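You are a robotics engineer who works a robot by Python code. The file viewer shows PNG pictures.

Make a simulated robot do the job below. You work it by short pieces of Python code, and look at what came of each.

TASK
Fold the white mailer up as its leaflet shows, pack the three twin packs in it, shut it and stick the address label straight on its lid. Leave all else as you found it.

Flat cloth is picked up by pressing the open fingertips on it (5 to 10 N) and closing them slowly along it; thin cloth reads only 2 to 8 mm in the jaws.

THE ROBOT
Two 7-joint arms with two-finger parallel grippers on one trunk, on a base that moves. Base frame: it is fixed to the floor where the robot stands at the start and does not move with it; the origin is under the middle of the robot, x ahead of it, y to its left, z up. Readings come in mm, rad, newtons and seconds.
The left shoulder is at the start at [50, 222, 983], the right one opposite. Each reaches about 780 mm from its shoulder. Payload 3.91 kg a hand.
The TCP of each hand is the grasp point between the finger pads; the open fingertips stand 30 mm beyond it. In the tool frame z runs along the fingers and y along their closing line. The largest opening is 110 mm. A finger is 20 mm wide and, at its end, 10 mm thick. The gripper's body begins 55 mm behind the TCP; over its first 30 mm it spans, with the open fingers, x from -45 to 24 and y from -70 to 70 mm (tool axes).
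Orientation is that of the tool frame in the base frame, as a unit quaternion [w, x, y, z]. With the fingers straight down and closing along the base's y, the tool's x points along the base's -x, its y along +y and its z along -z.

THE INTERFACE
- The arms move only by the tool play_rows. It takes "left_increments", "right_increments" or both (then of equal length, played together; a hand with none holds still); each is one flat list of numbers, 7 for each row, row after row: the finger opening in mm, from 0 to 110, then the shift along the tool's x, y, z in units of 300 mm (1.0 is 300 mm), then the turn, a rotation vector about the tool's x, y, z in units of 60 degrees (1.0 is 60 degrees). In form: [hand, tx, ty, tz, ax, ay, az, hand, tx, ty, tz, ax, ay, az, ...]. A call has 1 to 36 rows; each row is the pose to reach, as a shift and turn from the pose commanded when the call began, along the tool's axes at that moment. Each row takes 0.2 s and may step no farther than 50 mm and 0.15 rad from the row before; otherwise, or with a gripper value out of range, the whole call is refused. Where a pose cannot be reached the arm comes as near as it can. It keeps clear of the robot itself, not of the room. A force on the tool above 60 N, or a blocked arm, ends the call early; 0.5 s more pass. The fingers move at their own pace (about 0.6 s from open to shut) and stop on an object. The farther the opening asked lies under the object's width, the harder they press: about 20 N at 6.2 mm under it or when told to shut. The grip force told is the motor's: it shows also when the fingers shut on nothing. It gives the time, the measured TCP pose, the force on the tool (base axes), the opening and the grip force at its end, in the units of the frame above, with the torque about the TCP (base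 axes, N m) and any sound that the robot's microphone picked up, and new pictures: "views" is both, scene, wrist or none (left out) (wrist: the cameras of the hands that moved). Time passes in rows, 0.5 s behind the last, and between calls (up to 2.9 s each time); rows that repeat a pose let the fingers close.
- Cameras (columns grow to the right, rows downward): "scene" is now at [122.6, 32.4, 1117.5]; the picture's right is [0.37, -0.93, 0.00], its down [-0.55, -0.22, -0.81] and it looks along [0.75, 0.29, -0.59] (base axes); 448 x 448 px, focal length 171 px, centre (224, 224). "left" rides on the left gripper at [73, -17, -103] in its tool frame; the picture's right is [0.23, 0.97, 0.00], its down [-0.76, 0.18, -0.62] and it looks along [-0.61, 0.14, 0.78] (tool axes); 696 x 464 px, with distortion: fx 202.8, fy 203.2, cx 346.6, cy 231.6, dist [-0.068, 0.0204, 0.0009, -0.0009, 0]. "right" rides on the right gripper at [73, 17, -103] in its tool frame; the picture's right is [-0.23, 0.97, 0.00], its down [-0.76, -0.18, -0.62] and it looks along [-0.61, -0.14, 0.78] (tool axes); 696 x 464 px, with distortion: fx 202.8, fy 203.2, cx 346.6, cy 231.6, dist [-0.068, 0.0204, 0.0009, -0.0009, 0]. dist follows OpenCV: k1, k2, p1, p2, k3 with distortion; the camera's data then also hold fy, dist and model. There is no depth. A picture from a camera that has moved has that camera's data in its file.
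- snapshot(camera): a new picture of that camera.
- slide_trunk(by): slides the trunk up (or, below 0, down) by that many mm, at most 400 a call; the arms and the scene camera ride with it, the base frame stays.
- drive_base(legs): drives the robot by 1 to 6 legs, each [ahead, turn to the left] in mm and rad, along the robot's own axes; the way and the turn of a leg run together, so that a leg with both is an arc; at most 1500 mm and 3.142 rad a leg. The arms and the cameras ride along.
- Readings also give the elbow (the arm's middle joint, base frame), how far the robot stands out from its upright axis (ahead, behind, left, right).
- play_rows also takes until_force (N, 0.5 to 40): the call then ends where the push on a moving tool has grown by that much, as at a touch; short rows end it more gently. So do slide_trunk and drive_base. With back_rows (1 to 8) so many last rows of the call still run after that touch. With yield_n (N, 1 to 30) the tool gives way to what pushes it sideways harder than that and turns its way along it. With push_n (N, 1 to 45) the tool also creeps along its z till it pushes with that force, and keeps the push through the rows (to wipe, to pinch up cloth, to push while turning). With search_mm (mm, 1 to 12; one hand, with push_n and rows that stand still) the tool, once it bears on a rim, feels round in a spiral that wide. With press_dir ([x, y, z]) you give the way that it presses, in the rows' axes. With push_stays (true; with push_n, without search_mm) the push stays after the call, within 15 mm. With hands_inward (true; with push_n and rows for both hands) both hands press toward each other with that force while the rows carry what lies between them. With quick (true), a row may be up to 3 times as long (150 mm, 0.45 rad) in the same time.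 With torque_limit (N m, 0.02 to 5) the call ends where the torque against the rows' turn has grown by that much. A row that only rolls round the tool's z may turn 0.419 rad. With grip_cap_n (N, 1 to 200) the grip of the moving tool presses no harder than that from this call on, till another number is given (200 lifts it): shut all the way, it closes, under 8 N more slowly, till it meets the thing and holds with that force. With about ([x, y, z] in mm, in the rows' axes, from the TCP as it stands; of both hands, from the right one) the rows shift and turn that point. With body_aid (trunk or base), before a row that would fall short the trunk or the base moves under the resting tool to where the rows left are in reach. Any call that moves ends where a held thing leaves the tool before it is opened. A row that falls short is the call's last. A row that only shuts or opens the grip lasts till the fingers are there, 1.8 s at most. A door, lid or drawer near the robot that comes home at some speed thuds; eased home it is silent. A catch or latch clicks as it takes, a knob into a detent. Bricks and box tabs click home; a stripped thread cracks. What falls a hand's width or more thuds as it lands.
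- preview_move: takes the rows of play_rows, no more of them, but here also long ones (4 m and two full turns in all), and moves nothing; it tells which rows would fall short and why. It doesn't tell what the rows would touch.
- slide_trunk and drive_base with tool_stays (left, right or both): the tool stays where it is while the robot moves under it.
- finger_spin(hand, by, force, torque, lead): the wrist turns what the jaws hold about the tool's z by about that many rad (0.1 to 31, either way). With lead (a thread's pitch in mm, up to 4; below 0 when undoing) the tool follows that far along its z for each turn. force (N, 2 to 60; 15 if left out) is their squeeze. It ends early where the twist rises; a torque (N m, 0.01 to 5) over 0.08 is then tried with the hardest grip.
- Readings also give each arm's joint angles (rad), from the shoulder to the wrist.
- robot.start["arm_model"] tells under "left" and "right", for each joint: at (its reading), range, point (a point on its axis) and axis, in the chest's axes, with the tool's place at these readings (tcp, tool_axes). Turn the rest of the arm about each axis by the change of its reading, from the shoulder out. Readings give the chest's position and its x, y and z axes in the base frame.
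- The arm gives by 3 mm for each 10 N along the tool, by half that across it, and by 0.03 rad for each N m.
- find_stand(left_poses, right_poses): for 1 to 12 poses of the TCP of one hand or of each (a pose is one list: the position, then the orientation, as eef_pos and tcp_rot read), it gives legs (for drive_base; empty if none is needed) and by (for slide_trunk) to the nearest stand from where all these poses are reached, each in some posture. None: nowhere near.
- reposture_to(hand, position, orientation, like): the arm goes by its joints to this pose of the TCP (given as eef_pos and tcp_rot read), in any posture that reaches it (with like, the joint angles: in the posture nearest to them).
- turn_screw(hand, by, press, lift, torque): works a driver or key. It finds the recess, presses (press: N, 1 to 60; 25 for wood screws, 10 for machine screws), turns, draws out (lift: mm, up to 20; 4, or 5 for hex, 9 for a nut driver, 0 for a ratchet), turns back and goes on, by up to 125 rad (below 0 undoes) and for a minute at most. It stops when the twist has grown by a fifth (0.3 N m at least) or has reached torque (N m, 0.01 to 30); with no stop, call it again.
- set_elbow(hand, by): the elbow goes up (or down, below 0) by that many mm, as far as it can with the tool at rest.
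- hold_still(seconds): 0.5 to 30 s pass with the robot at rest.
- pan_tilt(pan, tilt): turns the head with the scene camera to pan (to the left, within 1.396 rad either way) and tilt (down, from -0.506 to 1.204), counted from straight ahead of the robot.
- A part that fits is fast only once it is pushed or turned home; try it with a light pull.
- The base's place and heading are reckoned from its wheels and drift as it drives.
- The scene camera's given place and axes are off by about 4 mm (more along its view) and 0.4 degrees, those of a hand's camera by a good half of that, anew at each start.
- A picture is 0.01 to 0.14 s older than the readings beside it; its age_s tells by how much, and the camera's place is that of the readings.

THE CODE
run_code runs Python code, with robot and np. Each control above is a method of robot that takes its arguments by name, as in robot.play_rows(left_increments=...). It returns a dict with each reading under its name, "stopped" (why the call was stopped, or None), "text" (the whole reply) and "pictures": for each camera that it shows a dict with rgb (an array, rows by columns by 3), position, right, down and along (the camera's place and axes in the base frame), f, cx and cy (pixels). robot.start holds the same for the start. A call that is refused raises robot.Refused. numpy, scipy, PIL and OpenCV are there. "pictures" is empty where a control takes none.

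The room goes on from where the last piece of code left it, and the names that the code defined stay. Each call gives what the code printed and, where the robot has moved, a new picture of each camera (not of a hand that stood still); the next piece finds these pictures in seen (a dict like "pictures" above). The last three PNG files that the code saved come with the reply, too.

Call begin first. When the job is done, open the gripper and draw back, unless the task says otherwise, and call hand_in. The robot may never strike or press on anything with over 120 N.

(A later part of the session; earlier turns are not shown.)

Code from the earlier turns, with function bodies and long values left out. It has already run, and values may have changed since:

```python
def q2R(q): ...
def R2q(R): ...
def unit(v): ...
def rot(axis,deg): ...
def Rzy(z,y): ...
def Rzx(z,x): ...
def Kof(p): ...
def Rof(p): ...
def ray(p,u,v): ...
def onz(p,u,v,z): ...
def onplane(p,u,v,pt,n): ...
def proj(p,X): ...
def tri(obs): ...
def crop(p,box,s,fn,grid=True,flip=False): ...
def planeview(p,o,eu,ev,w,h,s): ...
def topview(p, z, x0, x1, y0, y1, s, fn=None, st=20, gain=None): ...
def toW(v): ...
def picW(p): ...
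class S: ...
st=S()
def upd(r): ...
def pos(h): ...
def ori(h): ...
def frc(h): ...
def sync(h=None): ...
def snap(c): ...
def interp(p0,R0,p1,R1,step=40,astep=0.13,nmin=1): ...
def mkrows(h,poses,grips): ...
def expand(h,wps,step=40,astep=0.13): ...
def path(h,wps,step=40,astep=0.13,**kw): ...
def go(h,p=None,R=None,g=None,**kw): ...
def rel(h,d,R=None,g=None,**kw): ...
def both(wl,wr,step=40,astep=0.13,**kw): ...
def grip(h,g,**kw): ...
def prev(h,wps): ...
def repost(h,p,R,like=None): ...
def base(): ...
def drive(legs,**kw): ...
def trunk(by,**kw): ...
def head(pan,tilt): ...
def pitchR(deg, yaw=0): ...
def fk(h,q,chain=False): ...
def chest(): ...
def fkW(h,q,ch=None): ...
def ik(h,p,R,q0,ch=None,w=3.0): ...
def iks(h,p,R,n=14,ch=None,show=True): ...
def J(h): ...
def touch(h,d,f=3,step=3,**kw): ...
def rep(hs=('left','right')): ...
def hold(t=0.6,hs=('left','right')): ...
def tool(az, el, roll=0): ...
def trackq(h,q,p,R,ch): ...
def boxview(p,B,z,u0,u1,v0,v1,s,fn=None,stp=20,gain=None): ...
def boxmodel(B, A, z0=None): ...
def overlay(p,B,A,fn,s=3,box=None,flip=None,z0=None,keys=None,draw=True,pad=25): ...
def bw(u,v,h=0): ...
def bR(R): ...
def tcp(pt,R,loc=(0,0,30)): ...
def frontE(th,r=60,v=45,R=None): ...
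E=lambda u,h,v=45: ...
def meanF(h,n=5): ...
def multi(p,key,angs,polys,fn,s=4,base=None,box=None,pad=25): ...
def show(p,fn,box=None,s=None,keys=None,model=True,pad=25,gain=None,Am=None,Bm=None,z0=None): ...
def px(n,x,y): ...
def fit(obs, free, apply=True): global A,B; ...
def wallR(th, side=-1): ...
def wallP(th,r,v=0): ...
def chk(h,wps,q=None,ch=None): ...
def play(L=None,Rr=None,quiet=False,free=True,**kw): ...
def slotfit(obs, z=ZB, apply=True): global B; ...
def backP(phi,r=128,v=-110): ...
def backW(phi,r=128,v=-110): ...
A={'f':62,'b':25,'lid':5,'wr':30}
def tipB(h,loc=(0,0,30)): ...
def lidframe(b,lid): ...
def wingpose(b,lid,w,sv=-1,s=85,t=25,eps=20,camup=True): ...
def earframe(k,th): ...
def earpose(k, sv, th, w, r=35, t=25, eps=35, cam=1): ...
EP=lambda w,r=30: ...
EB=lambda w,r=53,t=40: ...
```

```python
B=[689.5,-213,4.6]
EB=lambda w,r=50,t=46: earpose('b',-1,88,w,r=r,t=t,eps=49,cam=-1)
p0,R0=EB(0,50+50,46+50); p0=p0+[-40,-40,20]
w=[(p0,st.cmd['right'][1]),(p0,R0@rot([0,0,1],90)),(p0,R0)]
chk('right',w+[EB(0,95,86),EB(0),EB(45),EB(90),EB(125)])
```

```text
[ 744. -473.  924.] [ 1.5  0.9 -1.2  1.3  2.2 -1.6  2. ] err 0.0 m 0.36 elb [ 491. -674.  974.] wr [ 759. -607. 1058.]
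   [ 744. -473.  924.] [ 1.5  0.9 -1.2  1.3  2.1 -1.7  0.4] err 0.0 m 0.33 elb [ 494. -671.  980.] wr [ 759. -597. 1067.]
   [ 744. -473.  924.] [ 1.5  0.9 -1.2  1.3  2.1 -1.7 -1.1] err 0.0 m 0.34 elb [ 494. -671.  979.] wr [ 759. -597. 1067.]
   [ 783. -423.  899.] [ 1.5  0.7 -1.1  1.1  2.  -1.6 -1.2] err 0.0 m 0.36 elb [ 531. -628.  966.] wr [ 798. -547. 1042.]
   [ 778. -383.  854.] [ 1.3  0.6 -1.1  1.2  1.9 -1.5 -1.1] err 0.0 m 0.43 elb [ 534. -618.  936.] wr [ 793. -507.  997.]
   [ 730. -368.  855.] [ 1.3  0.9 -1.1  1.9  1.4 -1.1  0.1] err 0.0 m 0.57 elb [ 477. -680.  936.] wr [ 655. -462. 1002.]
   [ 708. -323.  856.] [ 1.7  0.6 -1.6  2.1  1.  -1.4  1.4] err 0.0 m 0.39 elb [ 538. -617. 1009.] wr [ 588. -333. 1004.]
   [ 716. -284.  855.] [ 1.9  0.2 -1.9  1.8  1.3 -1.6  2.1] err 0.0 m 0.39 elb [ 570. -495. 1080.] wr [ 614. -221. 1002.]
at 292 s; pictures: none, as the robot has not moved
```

```python
path('right',w+[EB(0,50+38,46+33)],step=30)
path('right',[EB(0)],step=8,free=False)
show(snap('right'),'c.png',box=(100,0,696,280))
grip('right',0)
ok=path('right',[EB(w_) for w_ in range(8,65,8)]+[(None,)],step=8,astep=0.1,free=False)
A.update(ebr=64); show(snap('scene'),'a.png')
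```

```text
R p [ 783.4 -416.3  892.1] z [-0.08  0.65 -0.75] y [-1.   -0.08  0.03] F [-1.   0.2 -0.1] w 26.4 g 0.0 q [ 1.4  0.7 -1.   1.1  1.9 -1.7 -1.1]
R p [ 777.7 -382.2  852.2] z [-0.08  0.65 -0.75] y [-1.   -0.08  0.03] F [-0.1 -0.7 -0.3] w 26.4 g 0.1 q [ 1.3  0.6 -1.1  1.2  1.9 -1.5 -1.1]
R p [ 779.4 -383.2  853.5] z [-0.07  0.65 -0.75] y [-1.   -0.08  0.03] F [ 0.6 -0.7 -0.2] w 2.4 g 20.0 q [ 1.3  0.6 -1.1  1.2  1.9 -1.5 -1.1]
R p [ 715.6 -351.9  855. ] z [ 0.54  0.33 -0.78] y [-0.51  0.86  0.02] F [ 0.4 -0.2 -1. ] w 1.8 g 20.7 q [ 1.3  0.9 -1.2  2.1  1.1 -1.3  0.7]
at 305 s; pictures: scene, right, c.png, a.png
```

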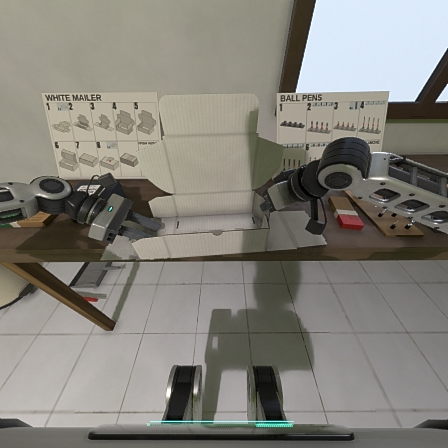

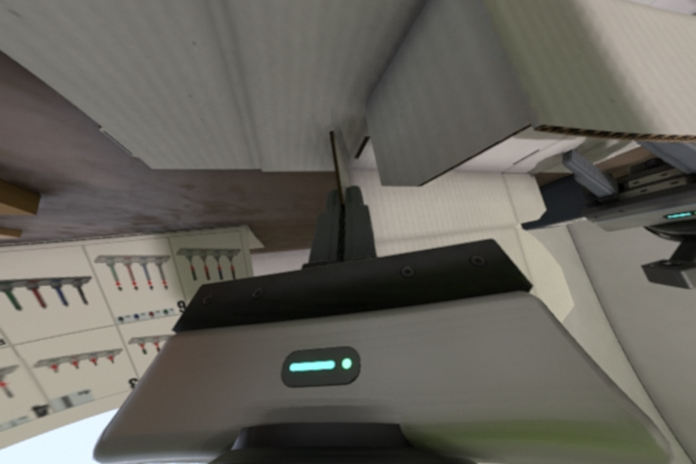

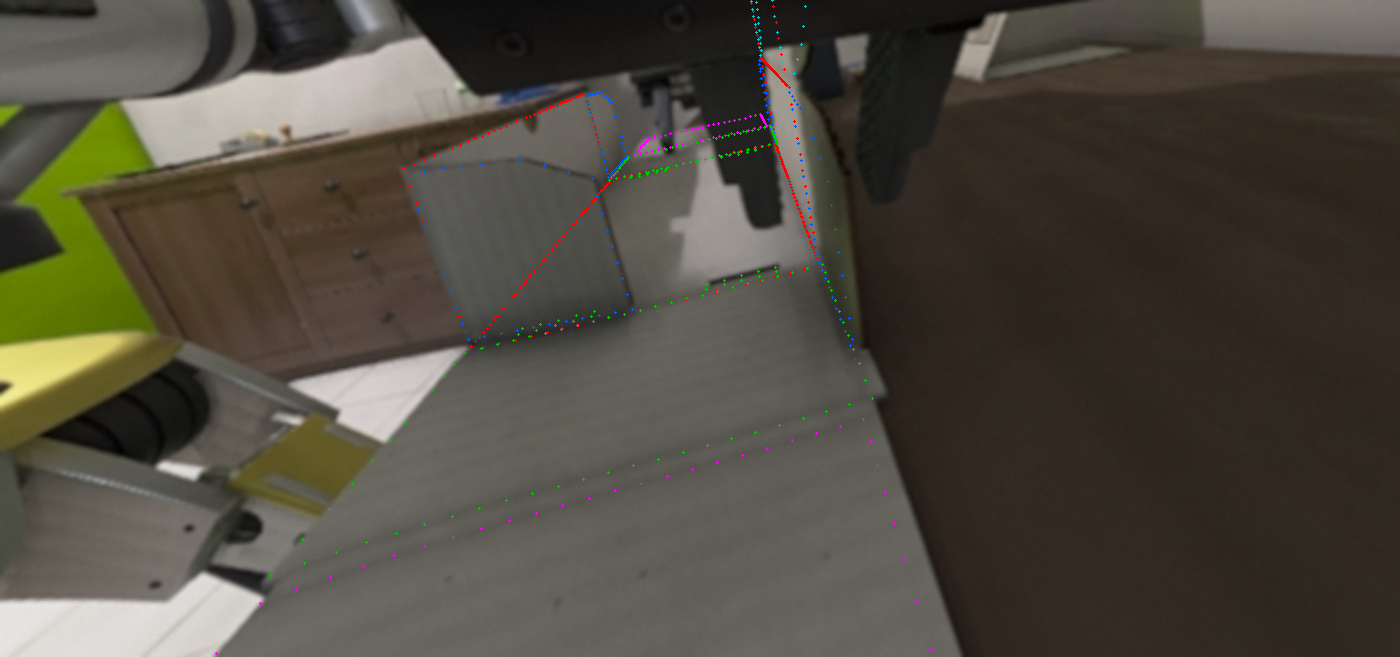

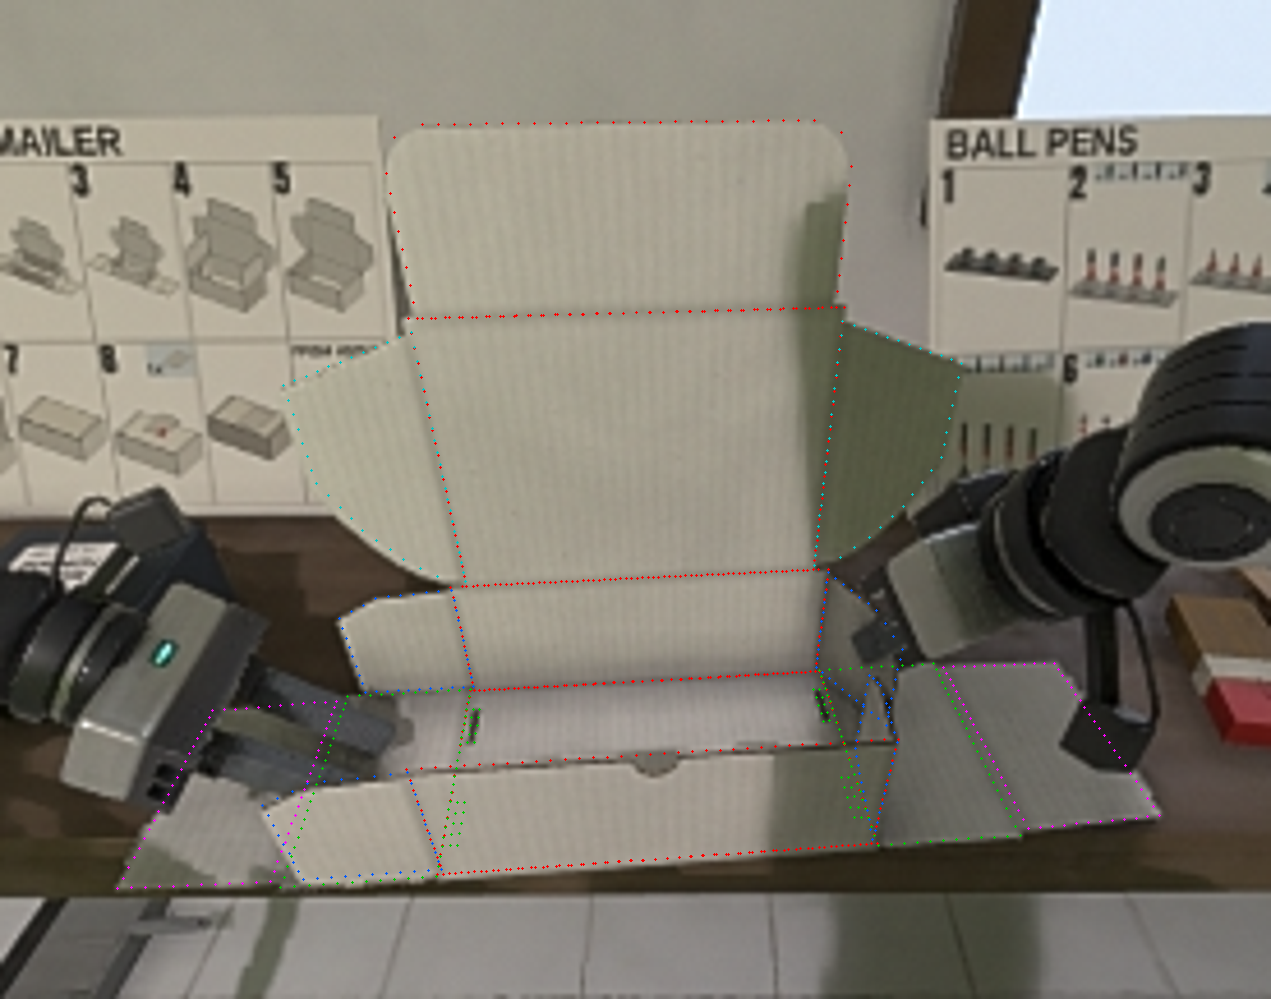

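```python
path('right',[EB(w_) for w_ in range(72,105,8)]+[(None,)],step=8,astep=0.1,free=False)
path('right',[EB(w_) for w_ in (112,120,127)]+[(None,),(None,)],step=8,astep=0.1,free=False)
A.update(ebr=127); show(snap('scene'),'a.png')
path('right',[EB(w_) for w_ in (118,108,98,87)]+[(None,None,26),(None,),(None,)],step=8,astep=0.1,free=False)
path('right',[EB(87,50+50,46+35),([680,-330,930],tool(0,80),110)],step=20)
A.update(ebr=86); show(snap('scene'),'b.png');  show(snap('right'),'c.png',box=(100,0,696,280))
```

```text
R p [ 706.8 -309.1  855.5] z [ 0.62 -0.11 -0.77] y [ 0.17  0.99 -0.01] F [ 0.7 -0.6  1.4] w 1.8 g 20.2 q [ 1.4  0.4 -1.3  2.   0.8 -1.9  1.5]
R p [ 717.5 -284.3  854.3] z [ 0.53 -0.36 -0.77] y [ 0.54  0.84 -0.02] F [ 1.1 -1.8  0.5] w 1.8 g 20.7 q [ 1.5  0.2 -1.5  1.8  0.9 -2.   1.9]
R p [ 707.7 -324.9  856. ] z [ 0.63  0.08 -0.78] y [-0.13  0.99 -0.  ] F [-0.3  0.2  1. ] w 26.1 g 0.0 q [ 1.6  0.7 -1.6  2.1  1.  -1.4  1.4]
R p [ 680.  -328.9  929.3] z [ 0.17 -0.   -0.99] y [ 0.  1. -0.] F [ 0.4  0.3 -0.1] w 109.7 g 0.1 q [ 1.8  0.5 -1.4  1.8  1.6 -1.8  1.2]
at 314 s; pictures: scene, right, a.png, b.png, c.png
```

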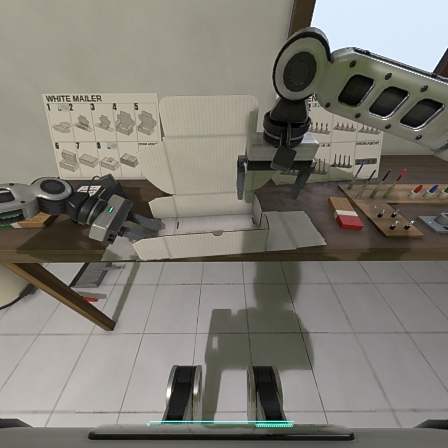

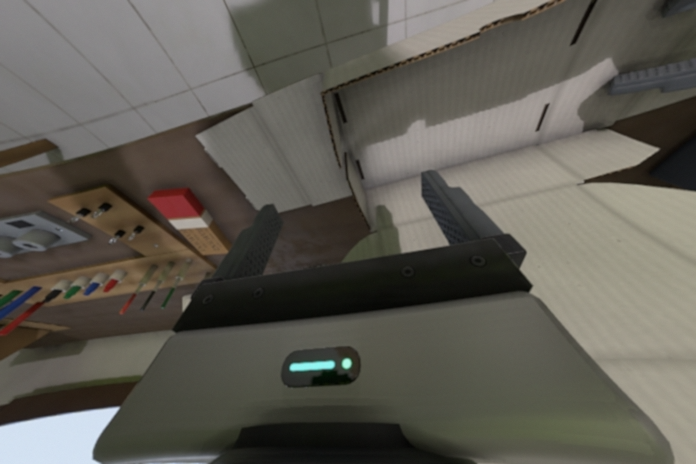

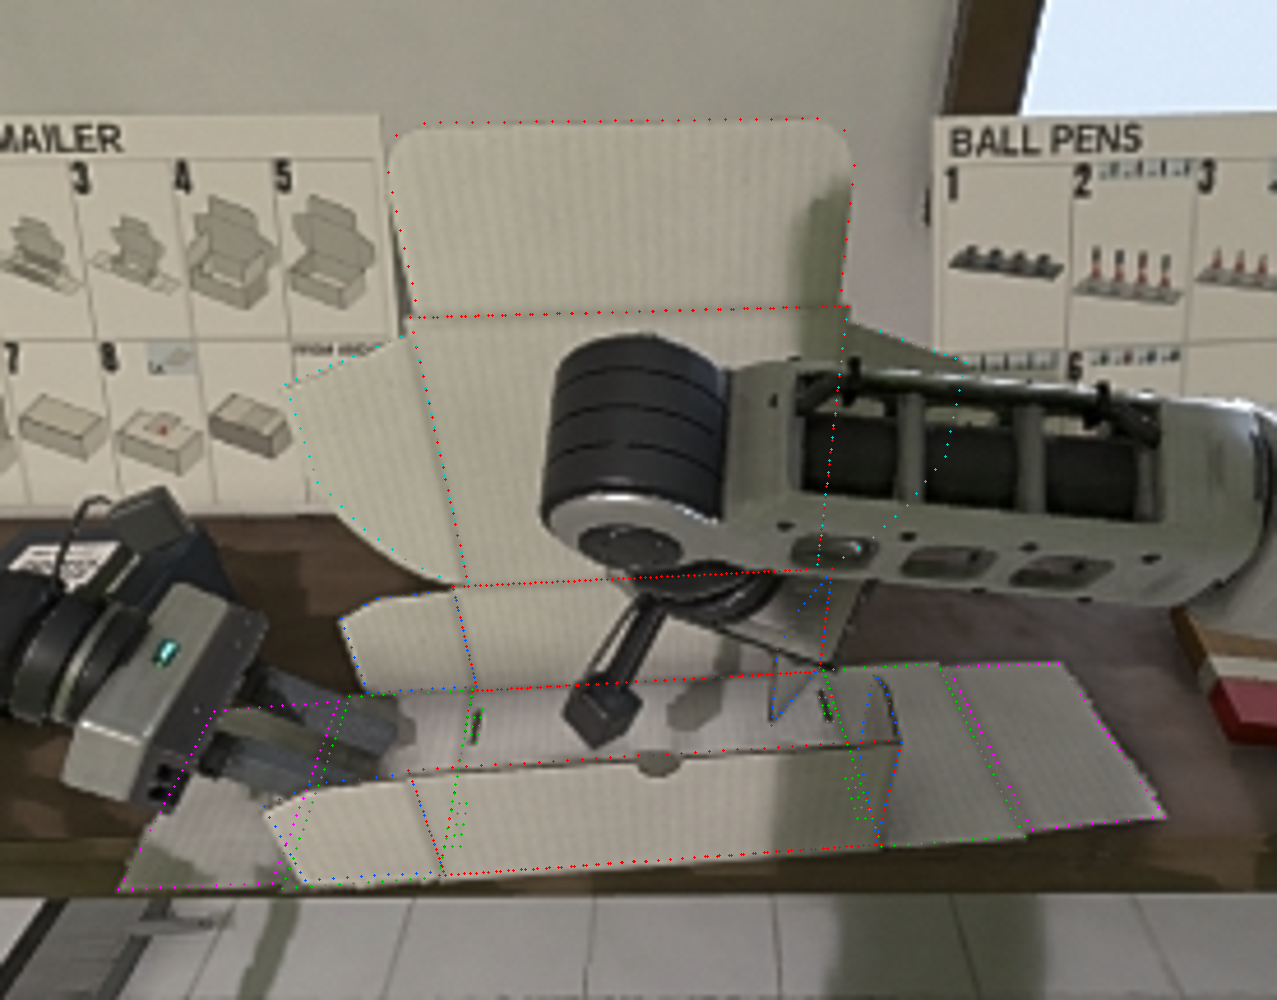

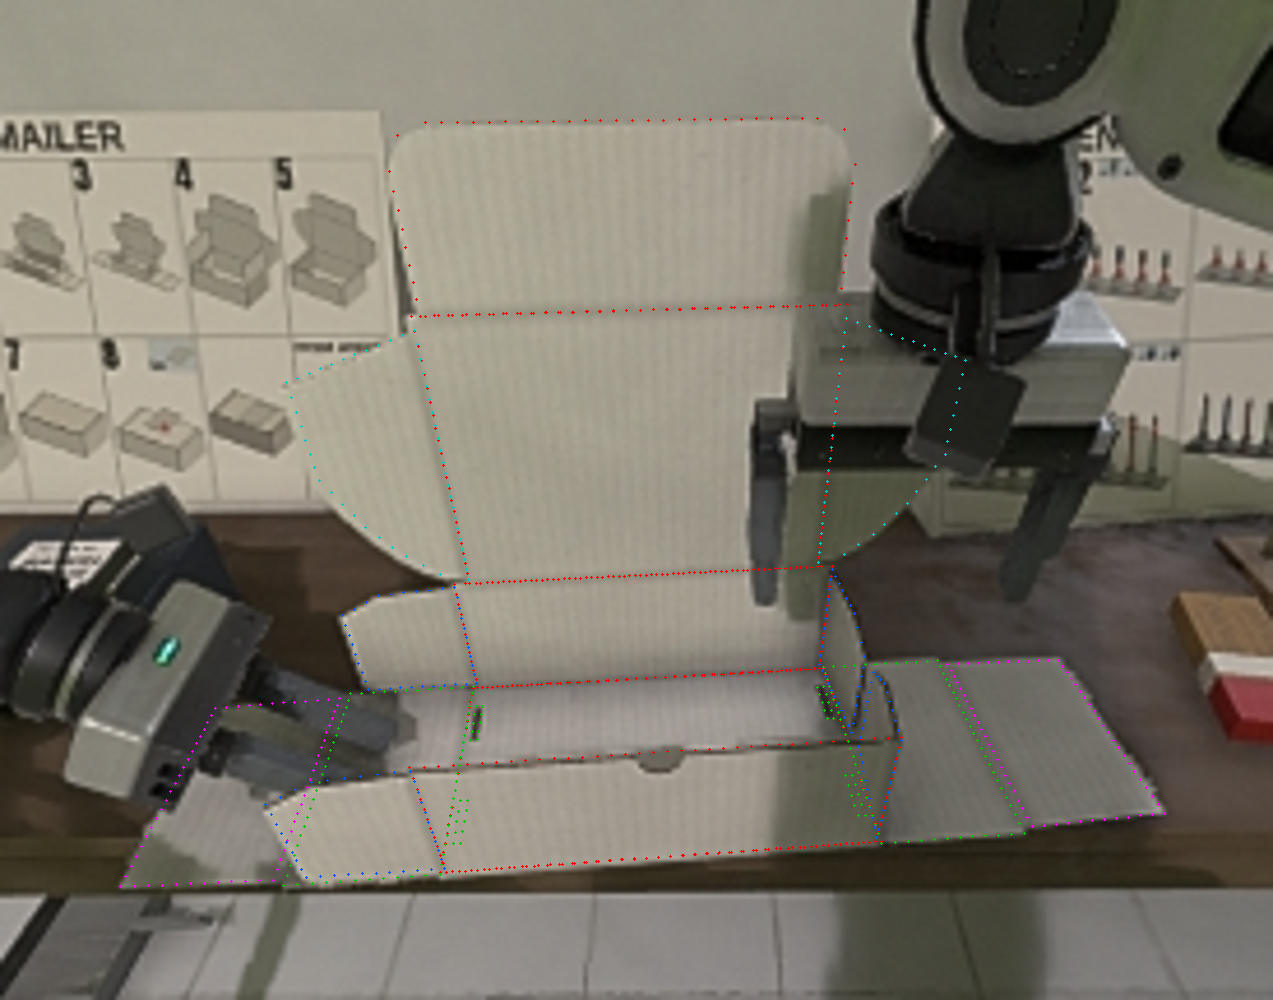

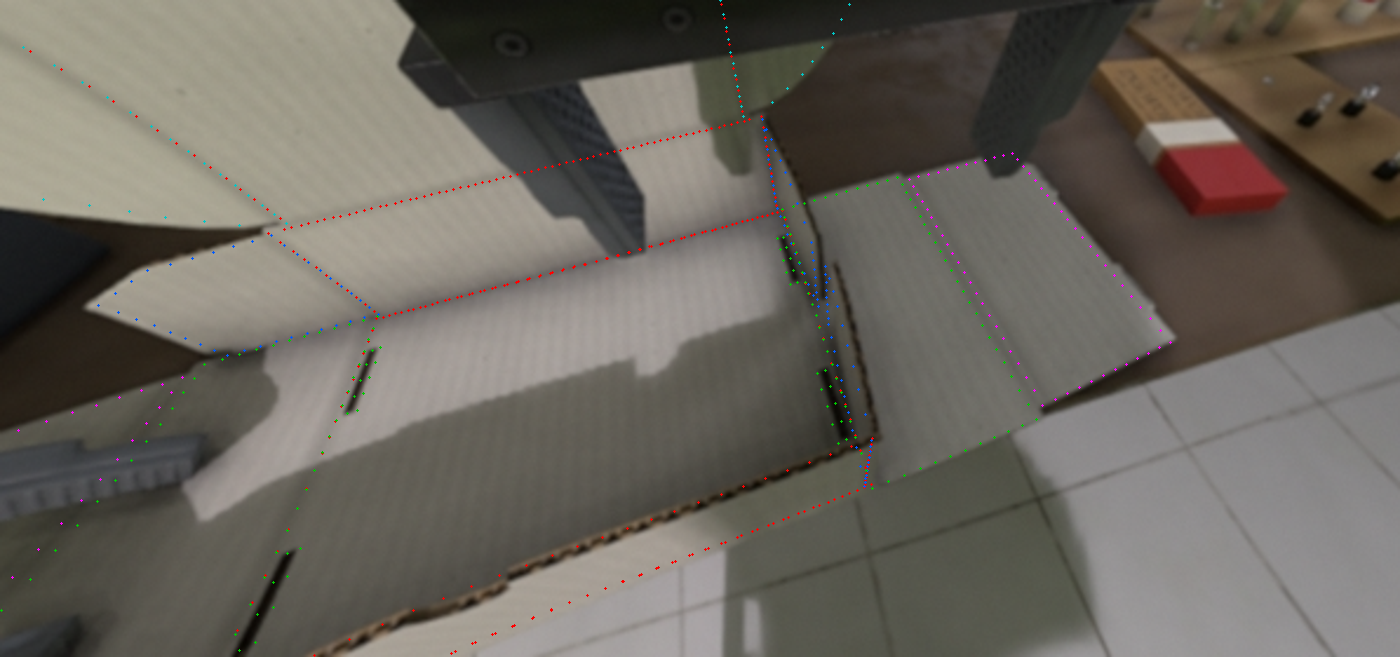

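```python
A.update(efr=81,ebr=87)
Rr_=bR(tool(90,40,180))
path('right',[([680,-430,940],tool(-45,85),50),(tcp(bw(0,-175,80),Rr_),Rr_),(tcp(bw(0,-165,10),Rr_,(-10,0,30)),Rr_)],step=30)
path('right',[(tcp(bw(0,-165,-10),Rr_,(-10,0,30)),Rr_),(None,)],step=4,free=False)
rel('left',[0,0,16],step=5); rel('left',[0,15,60])
EPL=lambda w,r=30,t=44: earpose('f',1,90,w,r=r,t=t,eps=90)
chk('left',[EPL(0,120),EPL(0),EPL(60),EPL(127)])
path('left',[(EPL(0,120)[0]+[0,25,0],EPL(0)[1],28),EPL(0,95)],step=30)
show(snap('left'),'a.png',box=(0,0,696,280)); show(snap('scene'),'b.png')
```

```text
R p [ 703.6 -393.9  819. ] z [-0.06  0.76 -0.64] y [1.   0.08 0.  ] F [0.2 0.4 1.3] w 50.4 g 0.1 q [ 1.3  1.  -1.3  1.6  2.2 -1.2  1.9]
R p [ 704.3 -394.2  808.5] z [-0.06  0.77 -0.63] y [1.   0.08 0.01] F [-0.4  0.4 17.2] w 50.4 g 0.1 q [ 1.3  1.  -1.3  1.6  2.2 -1.2  1.9]
L p [669.1 -34.5 815.6] z [ 0.06 -0.79 -0.61] y [-1.   -0.07 -0.  ] F [0.  0.1 0.9] w 36.5 g 0.1 q [ 1.8  1.2 -2.   1.8  2.5 -0.9  1.8]
L p [670.5 -18.2 874. ] z [ 0.06 -0.79 -0.61] y [-1.   -0.07  0.  ] F [-0.2  0.6  0.2] w 36.5 g 0.1 q [ 1.9  1.2 -1.9  1.8  2.5 -1.   1.9]
   [605. -64. 931.] [ 2.2  0.8 -1.9  2.   2.  -1.6  2.8] err 0.0 m 0.19 elb [ 474.  193. 1117.] wr [ 605.  -64. 1121.]
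   [605. -64. 841.] [ 1.9  0.9 -1.8  2.1  1.8 -1.5  2.9] err 0.0 m 0.1 elb [ 495.  202. 1055.] wr [ 605.  -64. 1031.]
   [645. -83. 841.] [ 1.8  0.7 -1.7  2.   1.7 -1.5  1.8] err 0.0 m 0.37 elb [ 522.  178. 1038.] wr [ 645.  -83. 1031.]
   [ 646. -132.  841.] [ 1.8  0.6 -1.7  1.9  1.7 -1.5  0.7] err 0.0 m 0.47 elb [ 548.  140. 1042.] wr [ 646. -132. 1031.]
L p [606.5 -61.5 906.1] z [-0. -0. -1.] y [-1.   -0.08  0.  ] F [-0.4  0.   0.2] w 28.4 g 0.0 q [ 2.3  0.8 -2.   2.1  2.1 -1.4  2.8]
at 325 s; pictures: scene, right, left, a.png, b.png
```

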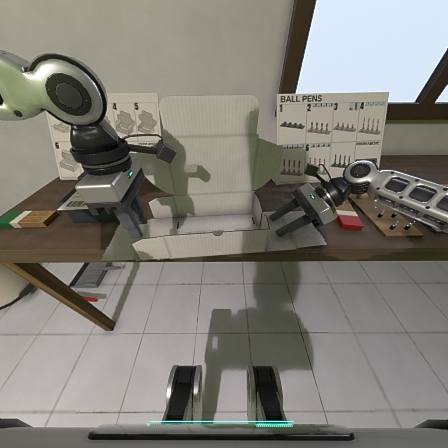

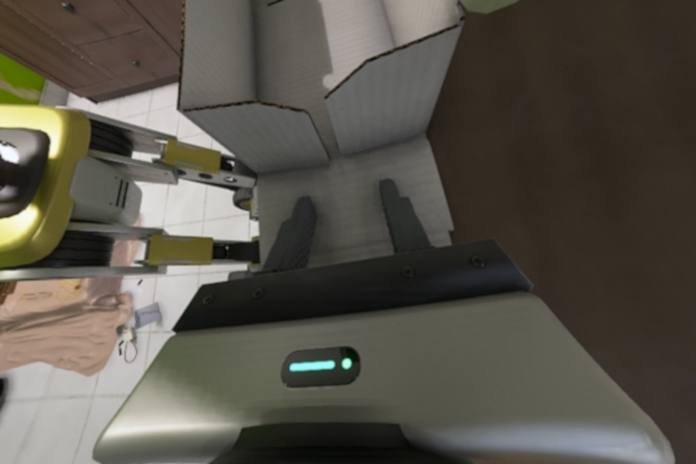

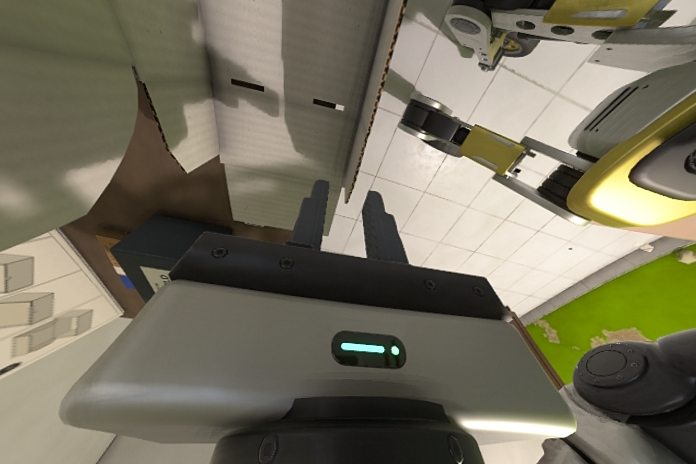

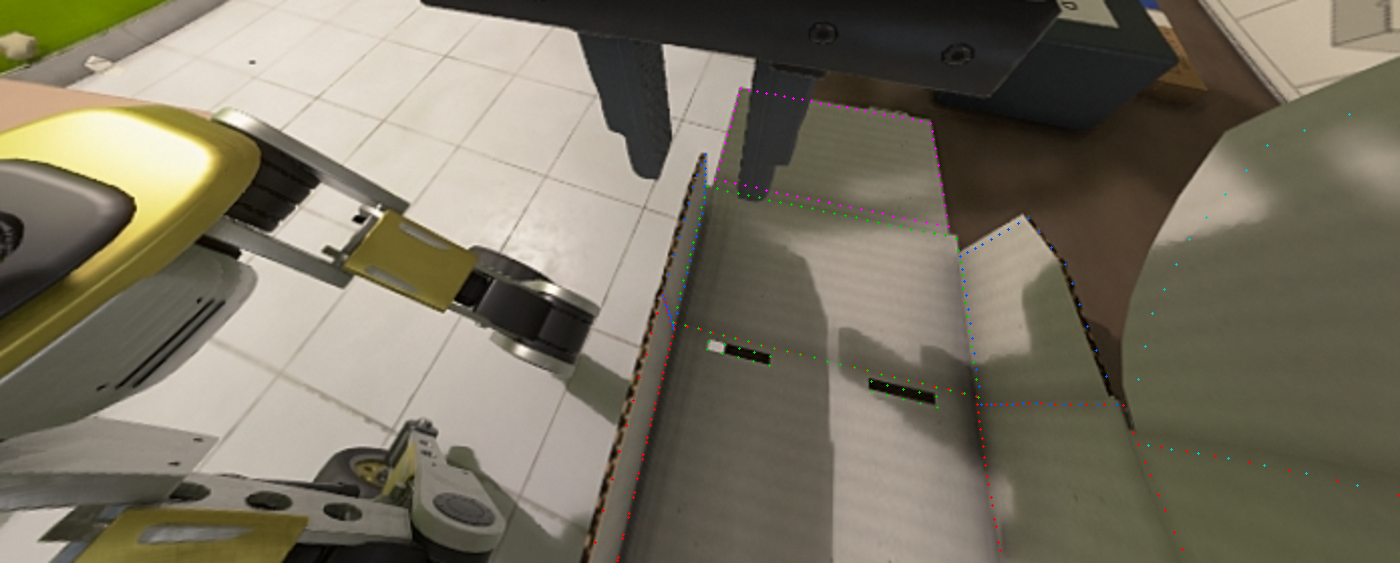

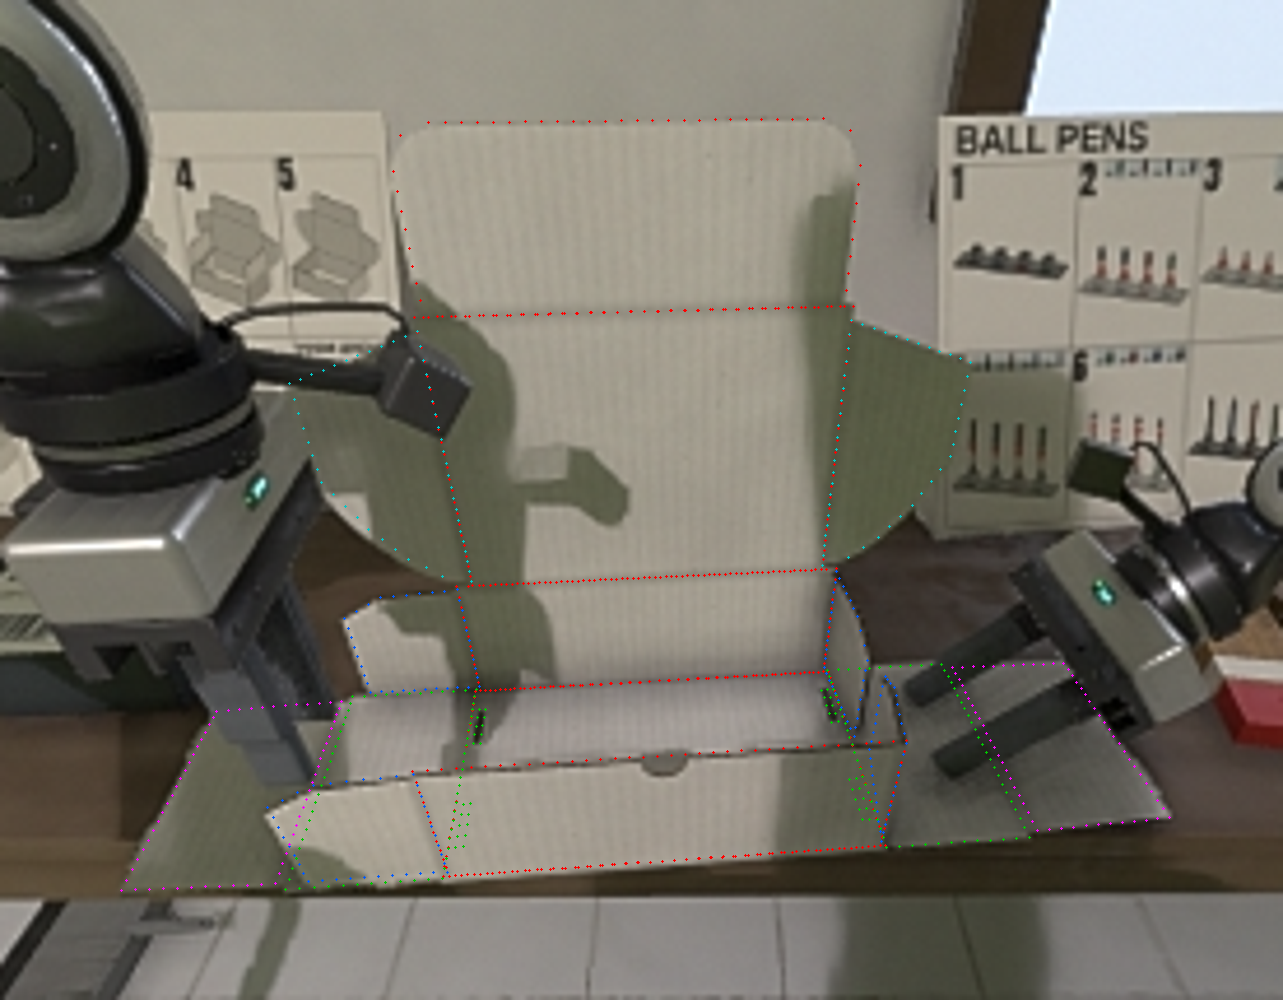

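```python
B=[689.2,-213.3,4.6]; A.update(wl=0)
path('left',[EPL(0)],step=12,free=False)
grip('left',0)
path('left',[EPL(w_) for w_ in range(10,71,10)],step=8,astep=0.1,free=False)
path('left',[EPL(w_) for w_ in list(range(80,121,10))+[128]]+[(None,),(None,)],step=8,astep=0.1,free=False)
path('left',[EPL(w_) for w_ in (115,105,95,87)]+[(None,None,28),(None,),(None,)],step=8,astep=0.1,free=False)
path('left',[EPL(87,100)+(110,)],step=15)
A.update(efl=86); show(snap('scene'),'b.png');  show(snap('left'),'c.png',box=(0,0,696,280))
```

```text
L p [602.3 -63.9 839.8] z [-0. -0. -1.] y [-1.   -0.08  0.  ] F [0.6 0.  0. ] w 28.4 g 0.0 q [ 2.2  0.8 -2.1  2.1  1.9 -1.3  2.8]
L p [602.1 -63.7 840.1] z [-0. -0. -1.] y [-1.   -0.08  0.  ] F [-1.9  0.4 -0.3] w 2.4 g 20.2 q [ 2.2  0.8 -2.1  2.1  1.9 -1.3  2.8]
L p [647.4 -87.7 840.2] z [ 0. -0. -1.] y [-0.41  0.91 -0.  ] F [-1.3  2.4  0.9] w 2.4 g 20.4 q [ 2.   0.7 -2.   1.9  1.9 -1.3  1.6]
L p [ 644.8 -130.   841. ] z [-0.  0. -1.] y [0.56 0.83 0.  ] F [-2.2  5.1  0.4] w 2.4 g 20.4 q [ 2.   0.6 -1.9  1.9  1.9 -1.4  0.7]
L p [ 650.7 -102.3  840.3] z [-0.  0. -1.] y [-0.13  0.99  0.  ] F [-0.3 -0.2  0.6] w 28.5 g 0.0 q [ 2.   0.6 -1.9  1.9  1.9 -1.4  1.3]
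L p [ 652.8 -103.2  910.5] z [ 0. -0. -1.] y [-0.13  0.99 -0.  ] F [ 0.6 -0.6 -0.3] w 110.1 g 0.0 q [ 2.1  0.6 -1.9  1.8  2.  -1.5  1.3]
at 337 s; pictures: scene, left, b.png, c.png
```

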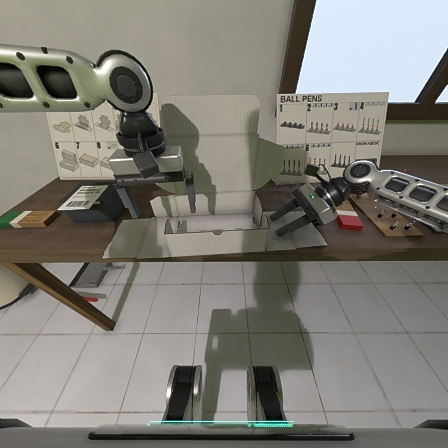

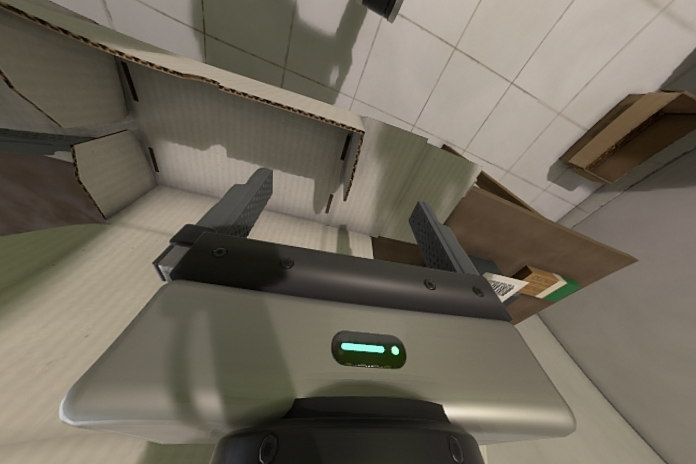

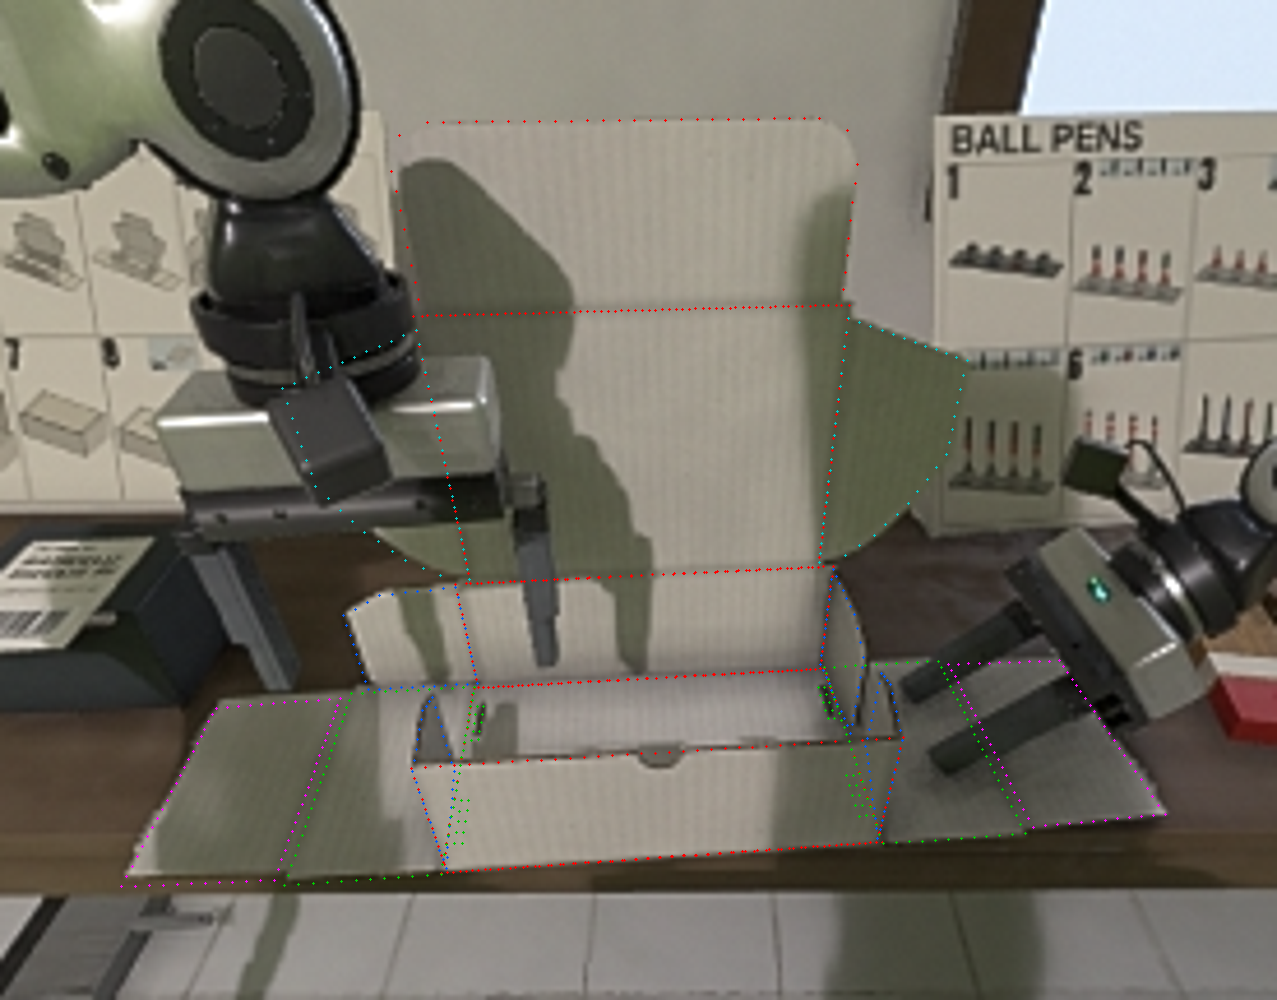

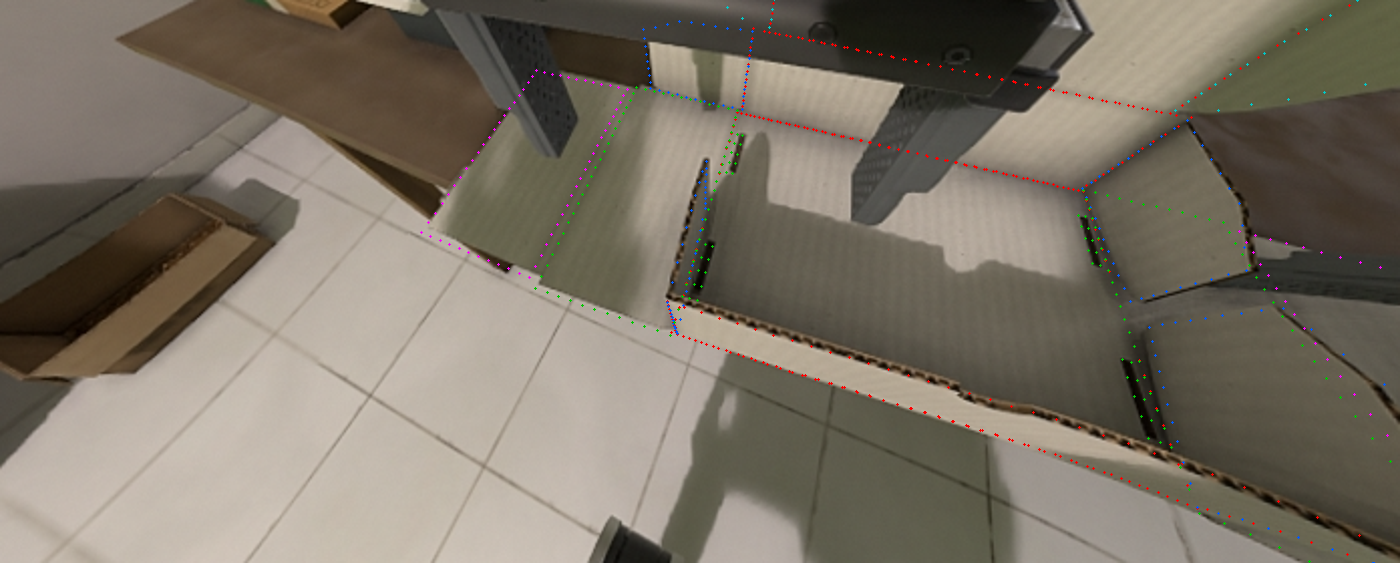

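```python
slotfit([(px('c',711,241),-24,108),(px('c',742,135),54,108),(px('c',734,172),24,108),(px('c',1084,216),54,-108),(px('c',1098,266),24,-108),(px('c',1127,360),-24,-108),(px('b',127,875),-67,272),(px('b',1166,813),-67,-272),(px('b',219,701),67,272),(px('b',1060,659),67,-272)])
EBL=lambda w,r=50,t=46: earpose('b',1,88,w,r=r,t=t,eps=49,cam=-1)
p0,R0=EBL(0,50+50,46+45); p0=p0+[-50,10,25]
w=[([650,-40,945],tool(-30,80),26),(p0,R0),EBL(0,50+38,46+33)]
chk('left',w+[EBL(0),EBL(45),EBL(90),EBL(127)])
path('left',w,step=30)
show(snap('left'),'c.png',box=(0,0,696,280)); show(snap('scene'),'b.png')
```

```text
B [ 690.3 -213.5] 4.07 res [[0.2, -0.4], [-2.7, -0.8], [-1.2, -2.3], [-0.8, 0.8], [-1.5, 1.1], [-0.0, 1.1], [2.5, -1.1], [1.0, 0.1], [1.2, 0.3], [1.3, 1.3]]
   [650. -40. 945.] [ 2.   0.9 -1.6  2.   1.9 -1.6  0.5] err 0.0 m 0.39 elb [ 473.  216. 1069.] wr [ 621.  -24. 1132.]
   [701.  23. 929.] [ 1.4  1.1 -1.   1.6  2.1 -1.6 -0.9] err 0.0 m 0.45 elb [446. 248. 969.] wr [ 697.  148. 1072.]
   [751.   1. 892.] [ 1.3  0.9 -1.1  1.4  2.  -1.5 -1. ] err 0.0 m 0.47 elb [486. 218. 953.] wr [ 747.  126. 1035.]
   [752. -32. 854.] [ 1.2  0.9 -1.   1.4  1.9 -1.4 -1. ] err 0.0 m 0.56 elb [492. 207. 929.] wr [748.  93. 997.]
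   [707. -54. 855.] [ 1.2  1.1 -1.1  2.1  1.4 -1.1  0.3] err 0.0 m 0.42 elb [441. 248. 943.] wr [ 618.   28. 1002.]
   [ 692. -102.  856.] [ 1.7  0.7 -1.7  2.2  1.  -1.5  1.6] err 0.0 m 0.27 elb [ 528.  174. 1021.] wr [ 572. -111. 1004.]
   [ 708. -141.  855.] [ 2.   0.3 -1.9  1.8  1.4 -1.7  2.2] err 0.0 m 0.35 elb [ 567.   47. 1093.] wr [ 619. -222. 1002.]
L p [751.1   1.1 891.6] z [ 0.02 -0.66 -0.75] y [ 1.    0.07 -0.04] F [-0.2  0.5  0.8] w 26.3 g 0.1 q [ 1.7  1.  -1.6  1.4  2.3 -1.3 -1.1]
at 342 s; pictures: scene, left, c.png, b.png
```

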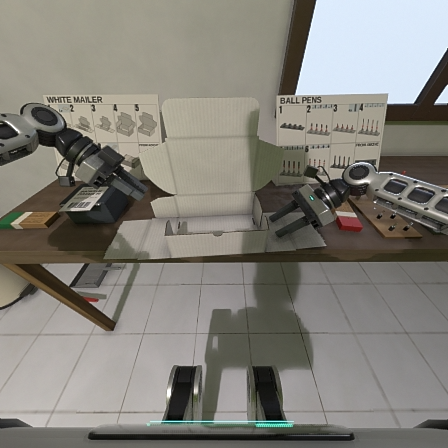

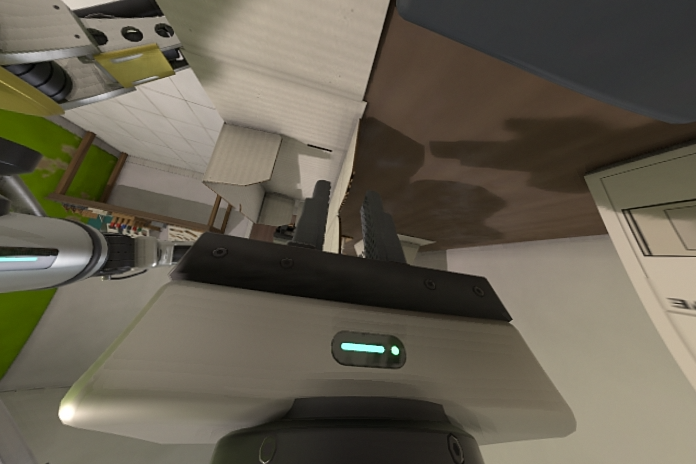

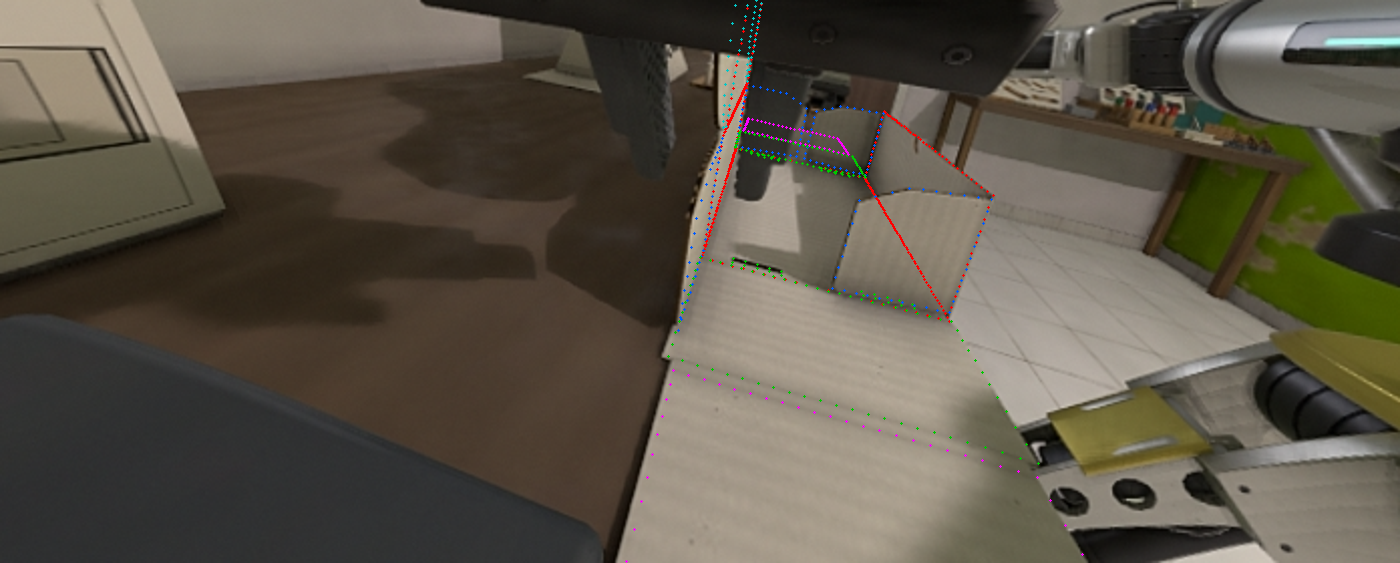

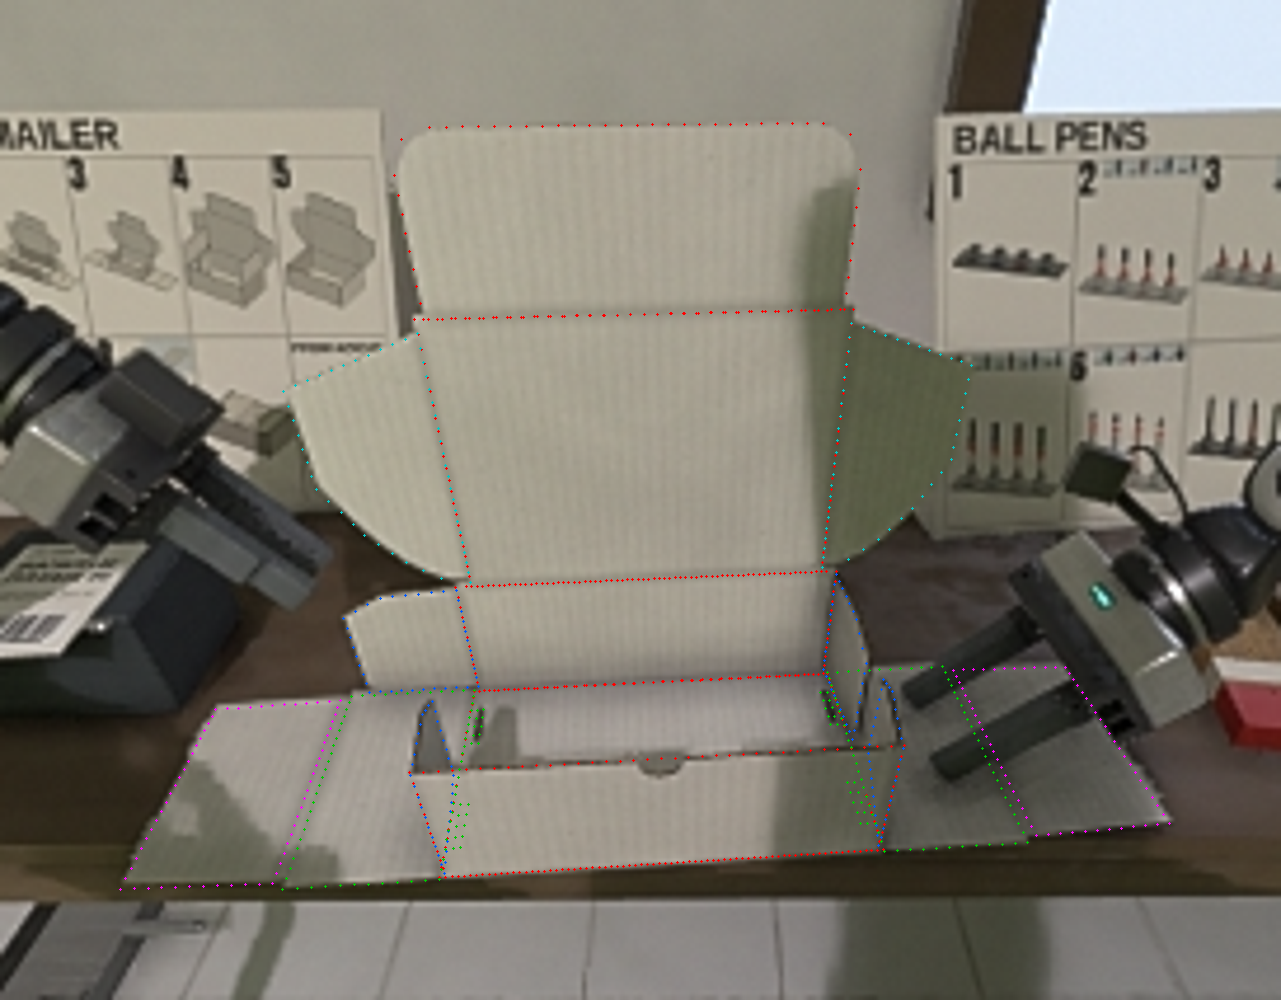

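```python
B=[691,-213.5,4.1]
EBL=lambda w,r=50,t=46: earpose('b',1,88,w,r=r,t=t,eps=49,cam=-1)
path('left',[EBL(0)],step=8,free=False)
grip('left',0)
path('left',[EBL(w_) for w_ in range(8,65,8)]+[(None,)],step=8,astep=0.1,free=False)
path('left',[EBL(w_) for w_ in range(72,105,8)]+[(None,)],step=8,astep=0.1,free=False)
path('left',[EBL(w_) for w_ in (112,120,127)]+[(None,),(None,)],step=8,astep=0.1,free=False)
path('left',[EBL(w_) for w_ in (118,108,98,87)]+[(None,None,26),(None,),(None,)],step=8,astep=0.1,free=False)
path('left',[EBL(87,50+50,46+35),([670,-120,940],tool(-10,80),110)],step=20)
A.update(ebl=87); show(snap('scene'),'b.png');  show(snap('left'),'c.png',box=(0,0,696,280))
```

```text
L p [751.5 -32.4 855.3] z [ 0.02 -0.66 -0.75] y [ 1.    0.07 -0.04] F [ 1.  -0.3 -0.3] w 26.3 g 0.1 q [ 1.6  0.9 -1.6  1.4  2.2 -1.2 -1.1]
L p [752.1 -32.2 854.9] z [ 0.02 -0.66 -0.75] y [ 1.    0.07 -0.03] F [ 1.4 -0.   0.4] w 2.1 g 19.3 q [ 1.6  0.9 -1.6  1.4  2.2 -1.2 -1.1]
L p [697.4 -72.3 855.4] z [ 0.58 -0.25 -0.77] y [ 0.37  0.93 -0.02] F [1.5 1.  2.4] w 2.0 g 19.8 q [ 1.8  1.  -1.8  2.2  1.1 -1.   1. ]
L p [ 692.  -117.7  855.9] z [ 0.6   0.21 -0.77] y [-0.32  0.95  0.01] F [1.  3.2 0.4] w 2.0 g 19.9 q [ 1.8  0.5 -1.8  2.1  1.1 -1.6  1.9]
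L p [ 705.7 -139.1  856.2] z [ 0.47  0.44 -0.77] y [-0.66  0.75  0.02] F [-0.   3.4  0.8] w 1.8 g 20.2 q [ 1.8  0.3 -1.8  1.8  1.2 -1.8  2.2]
L p [690.2 -98.9 856.6] z [ 0.63  0.01 -0.78] y [-0.02  1.   -0.  ] F [-0.1  0.  -1.3] w 26.1 g 0.1 q [ 1.9  0.7 -1.9  2.2  1.  -1.3  1.6]
L p [ 668.3 -120.   939.9] z [ 0.17 -0.04 -0.98] y [ 0.17  0.98 -0.  ] F [0.6 0.6 0.5] w 110.1 g 0.0 q [ 2.   0.6 -1.6  1.9  1.8 -1.6  1. ]
at 357 s; pictures: scene, left, b.png, c.png
```

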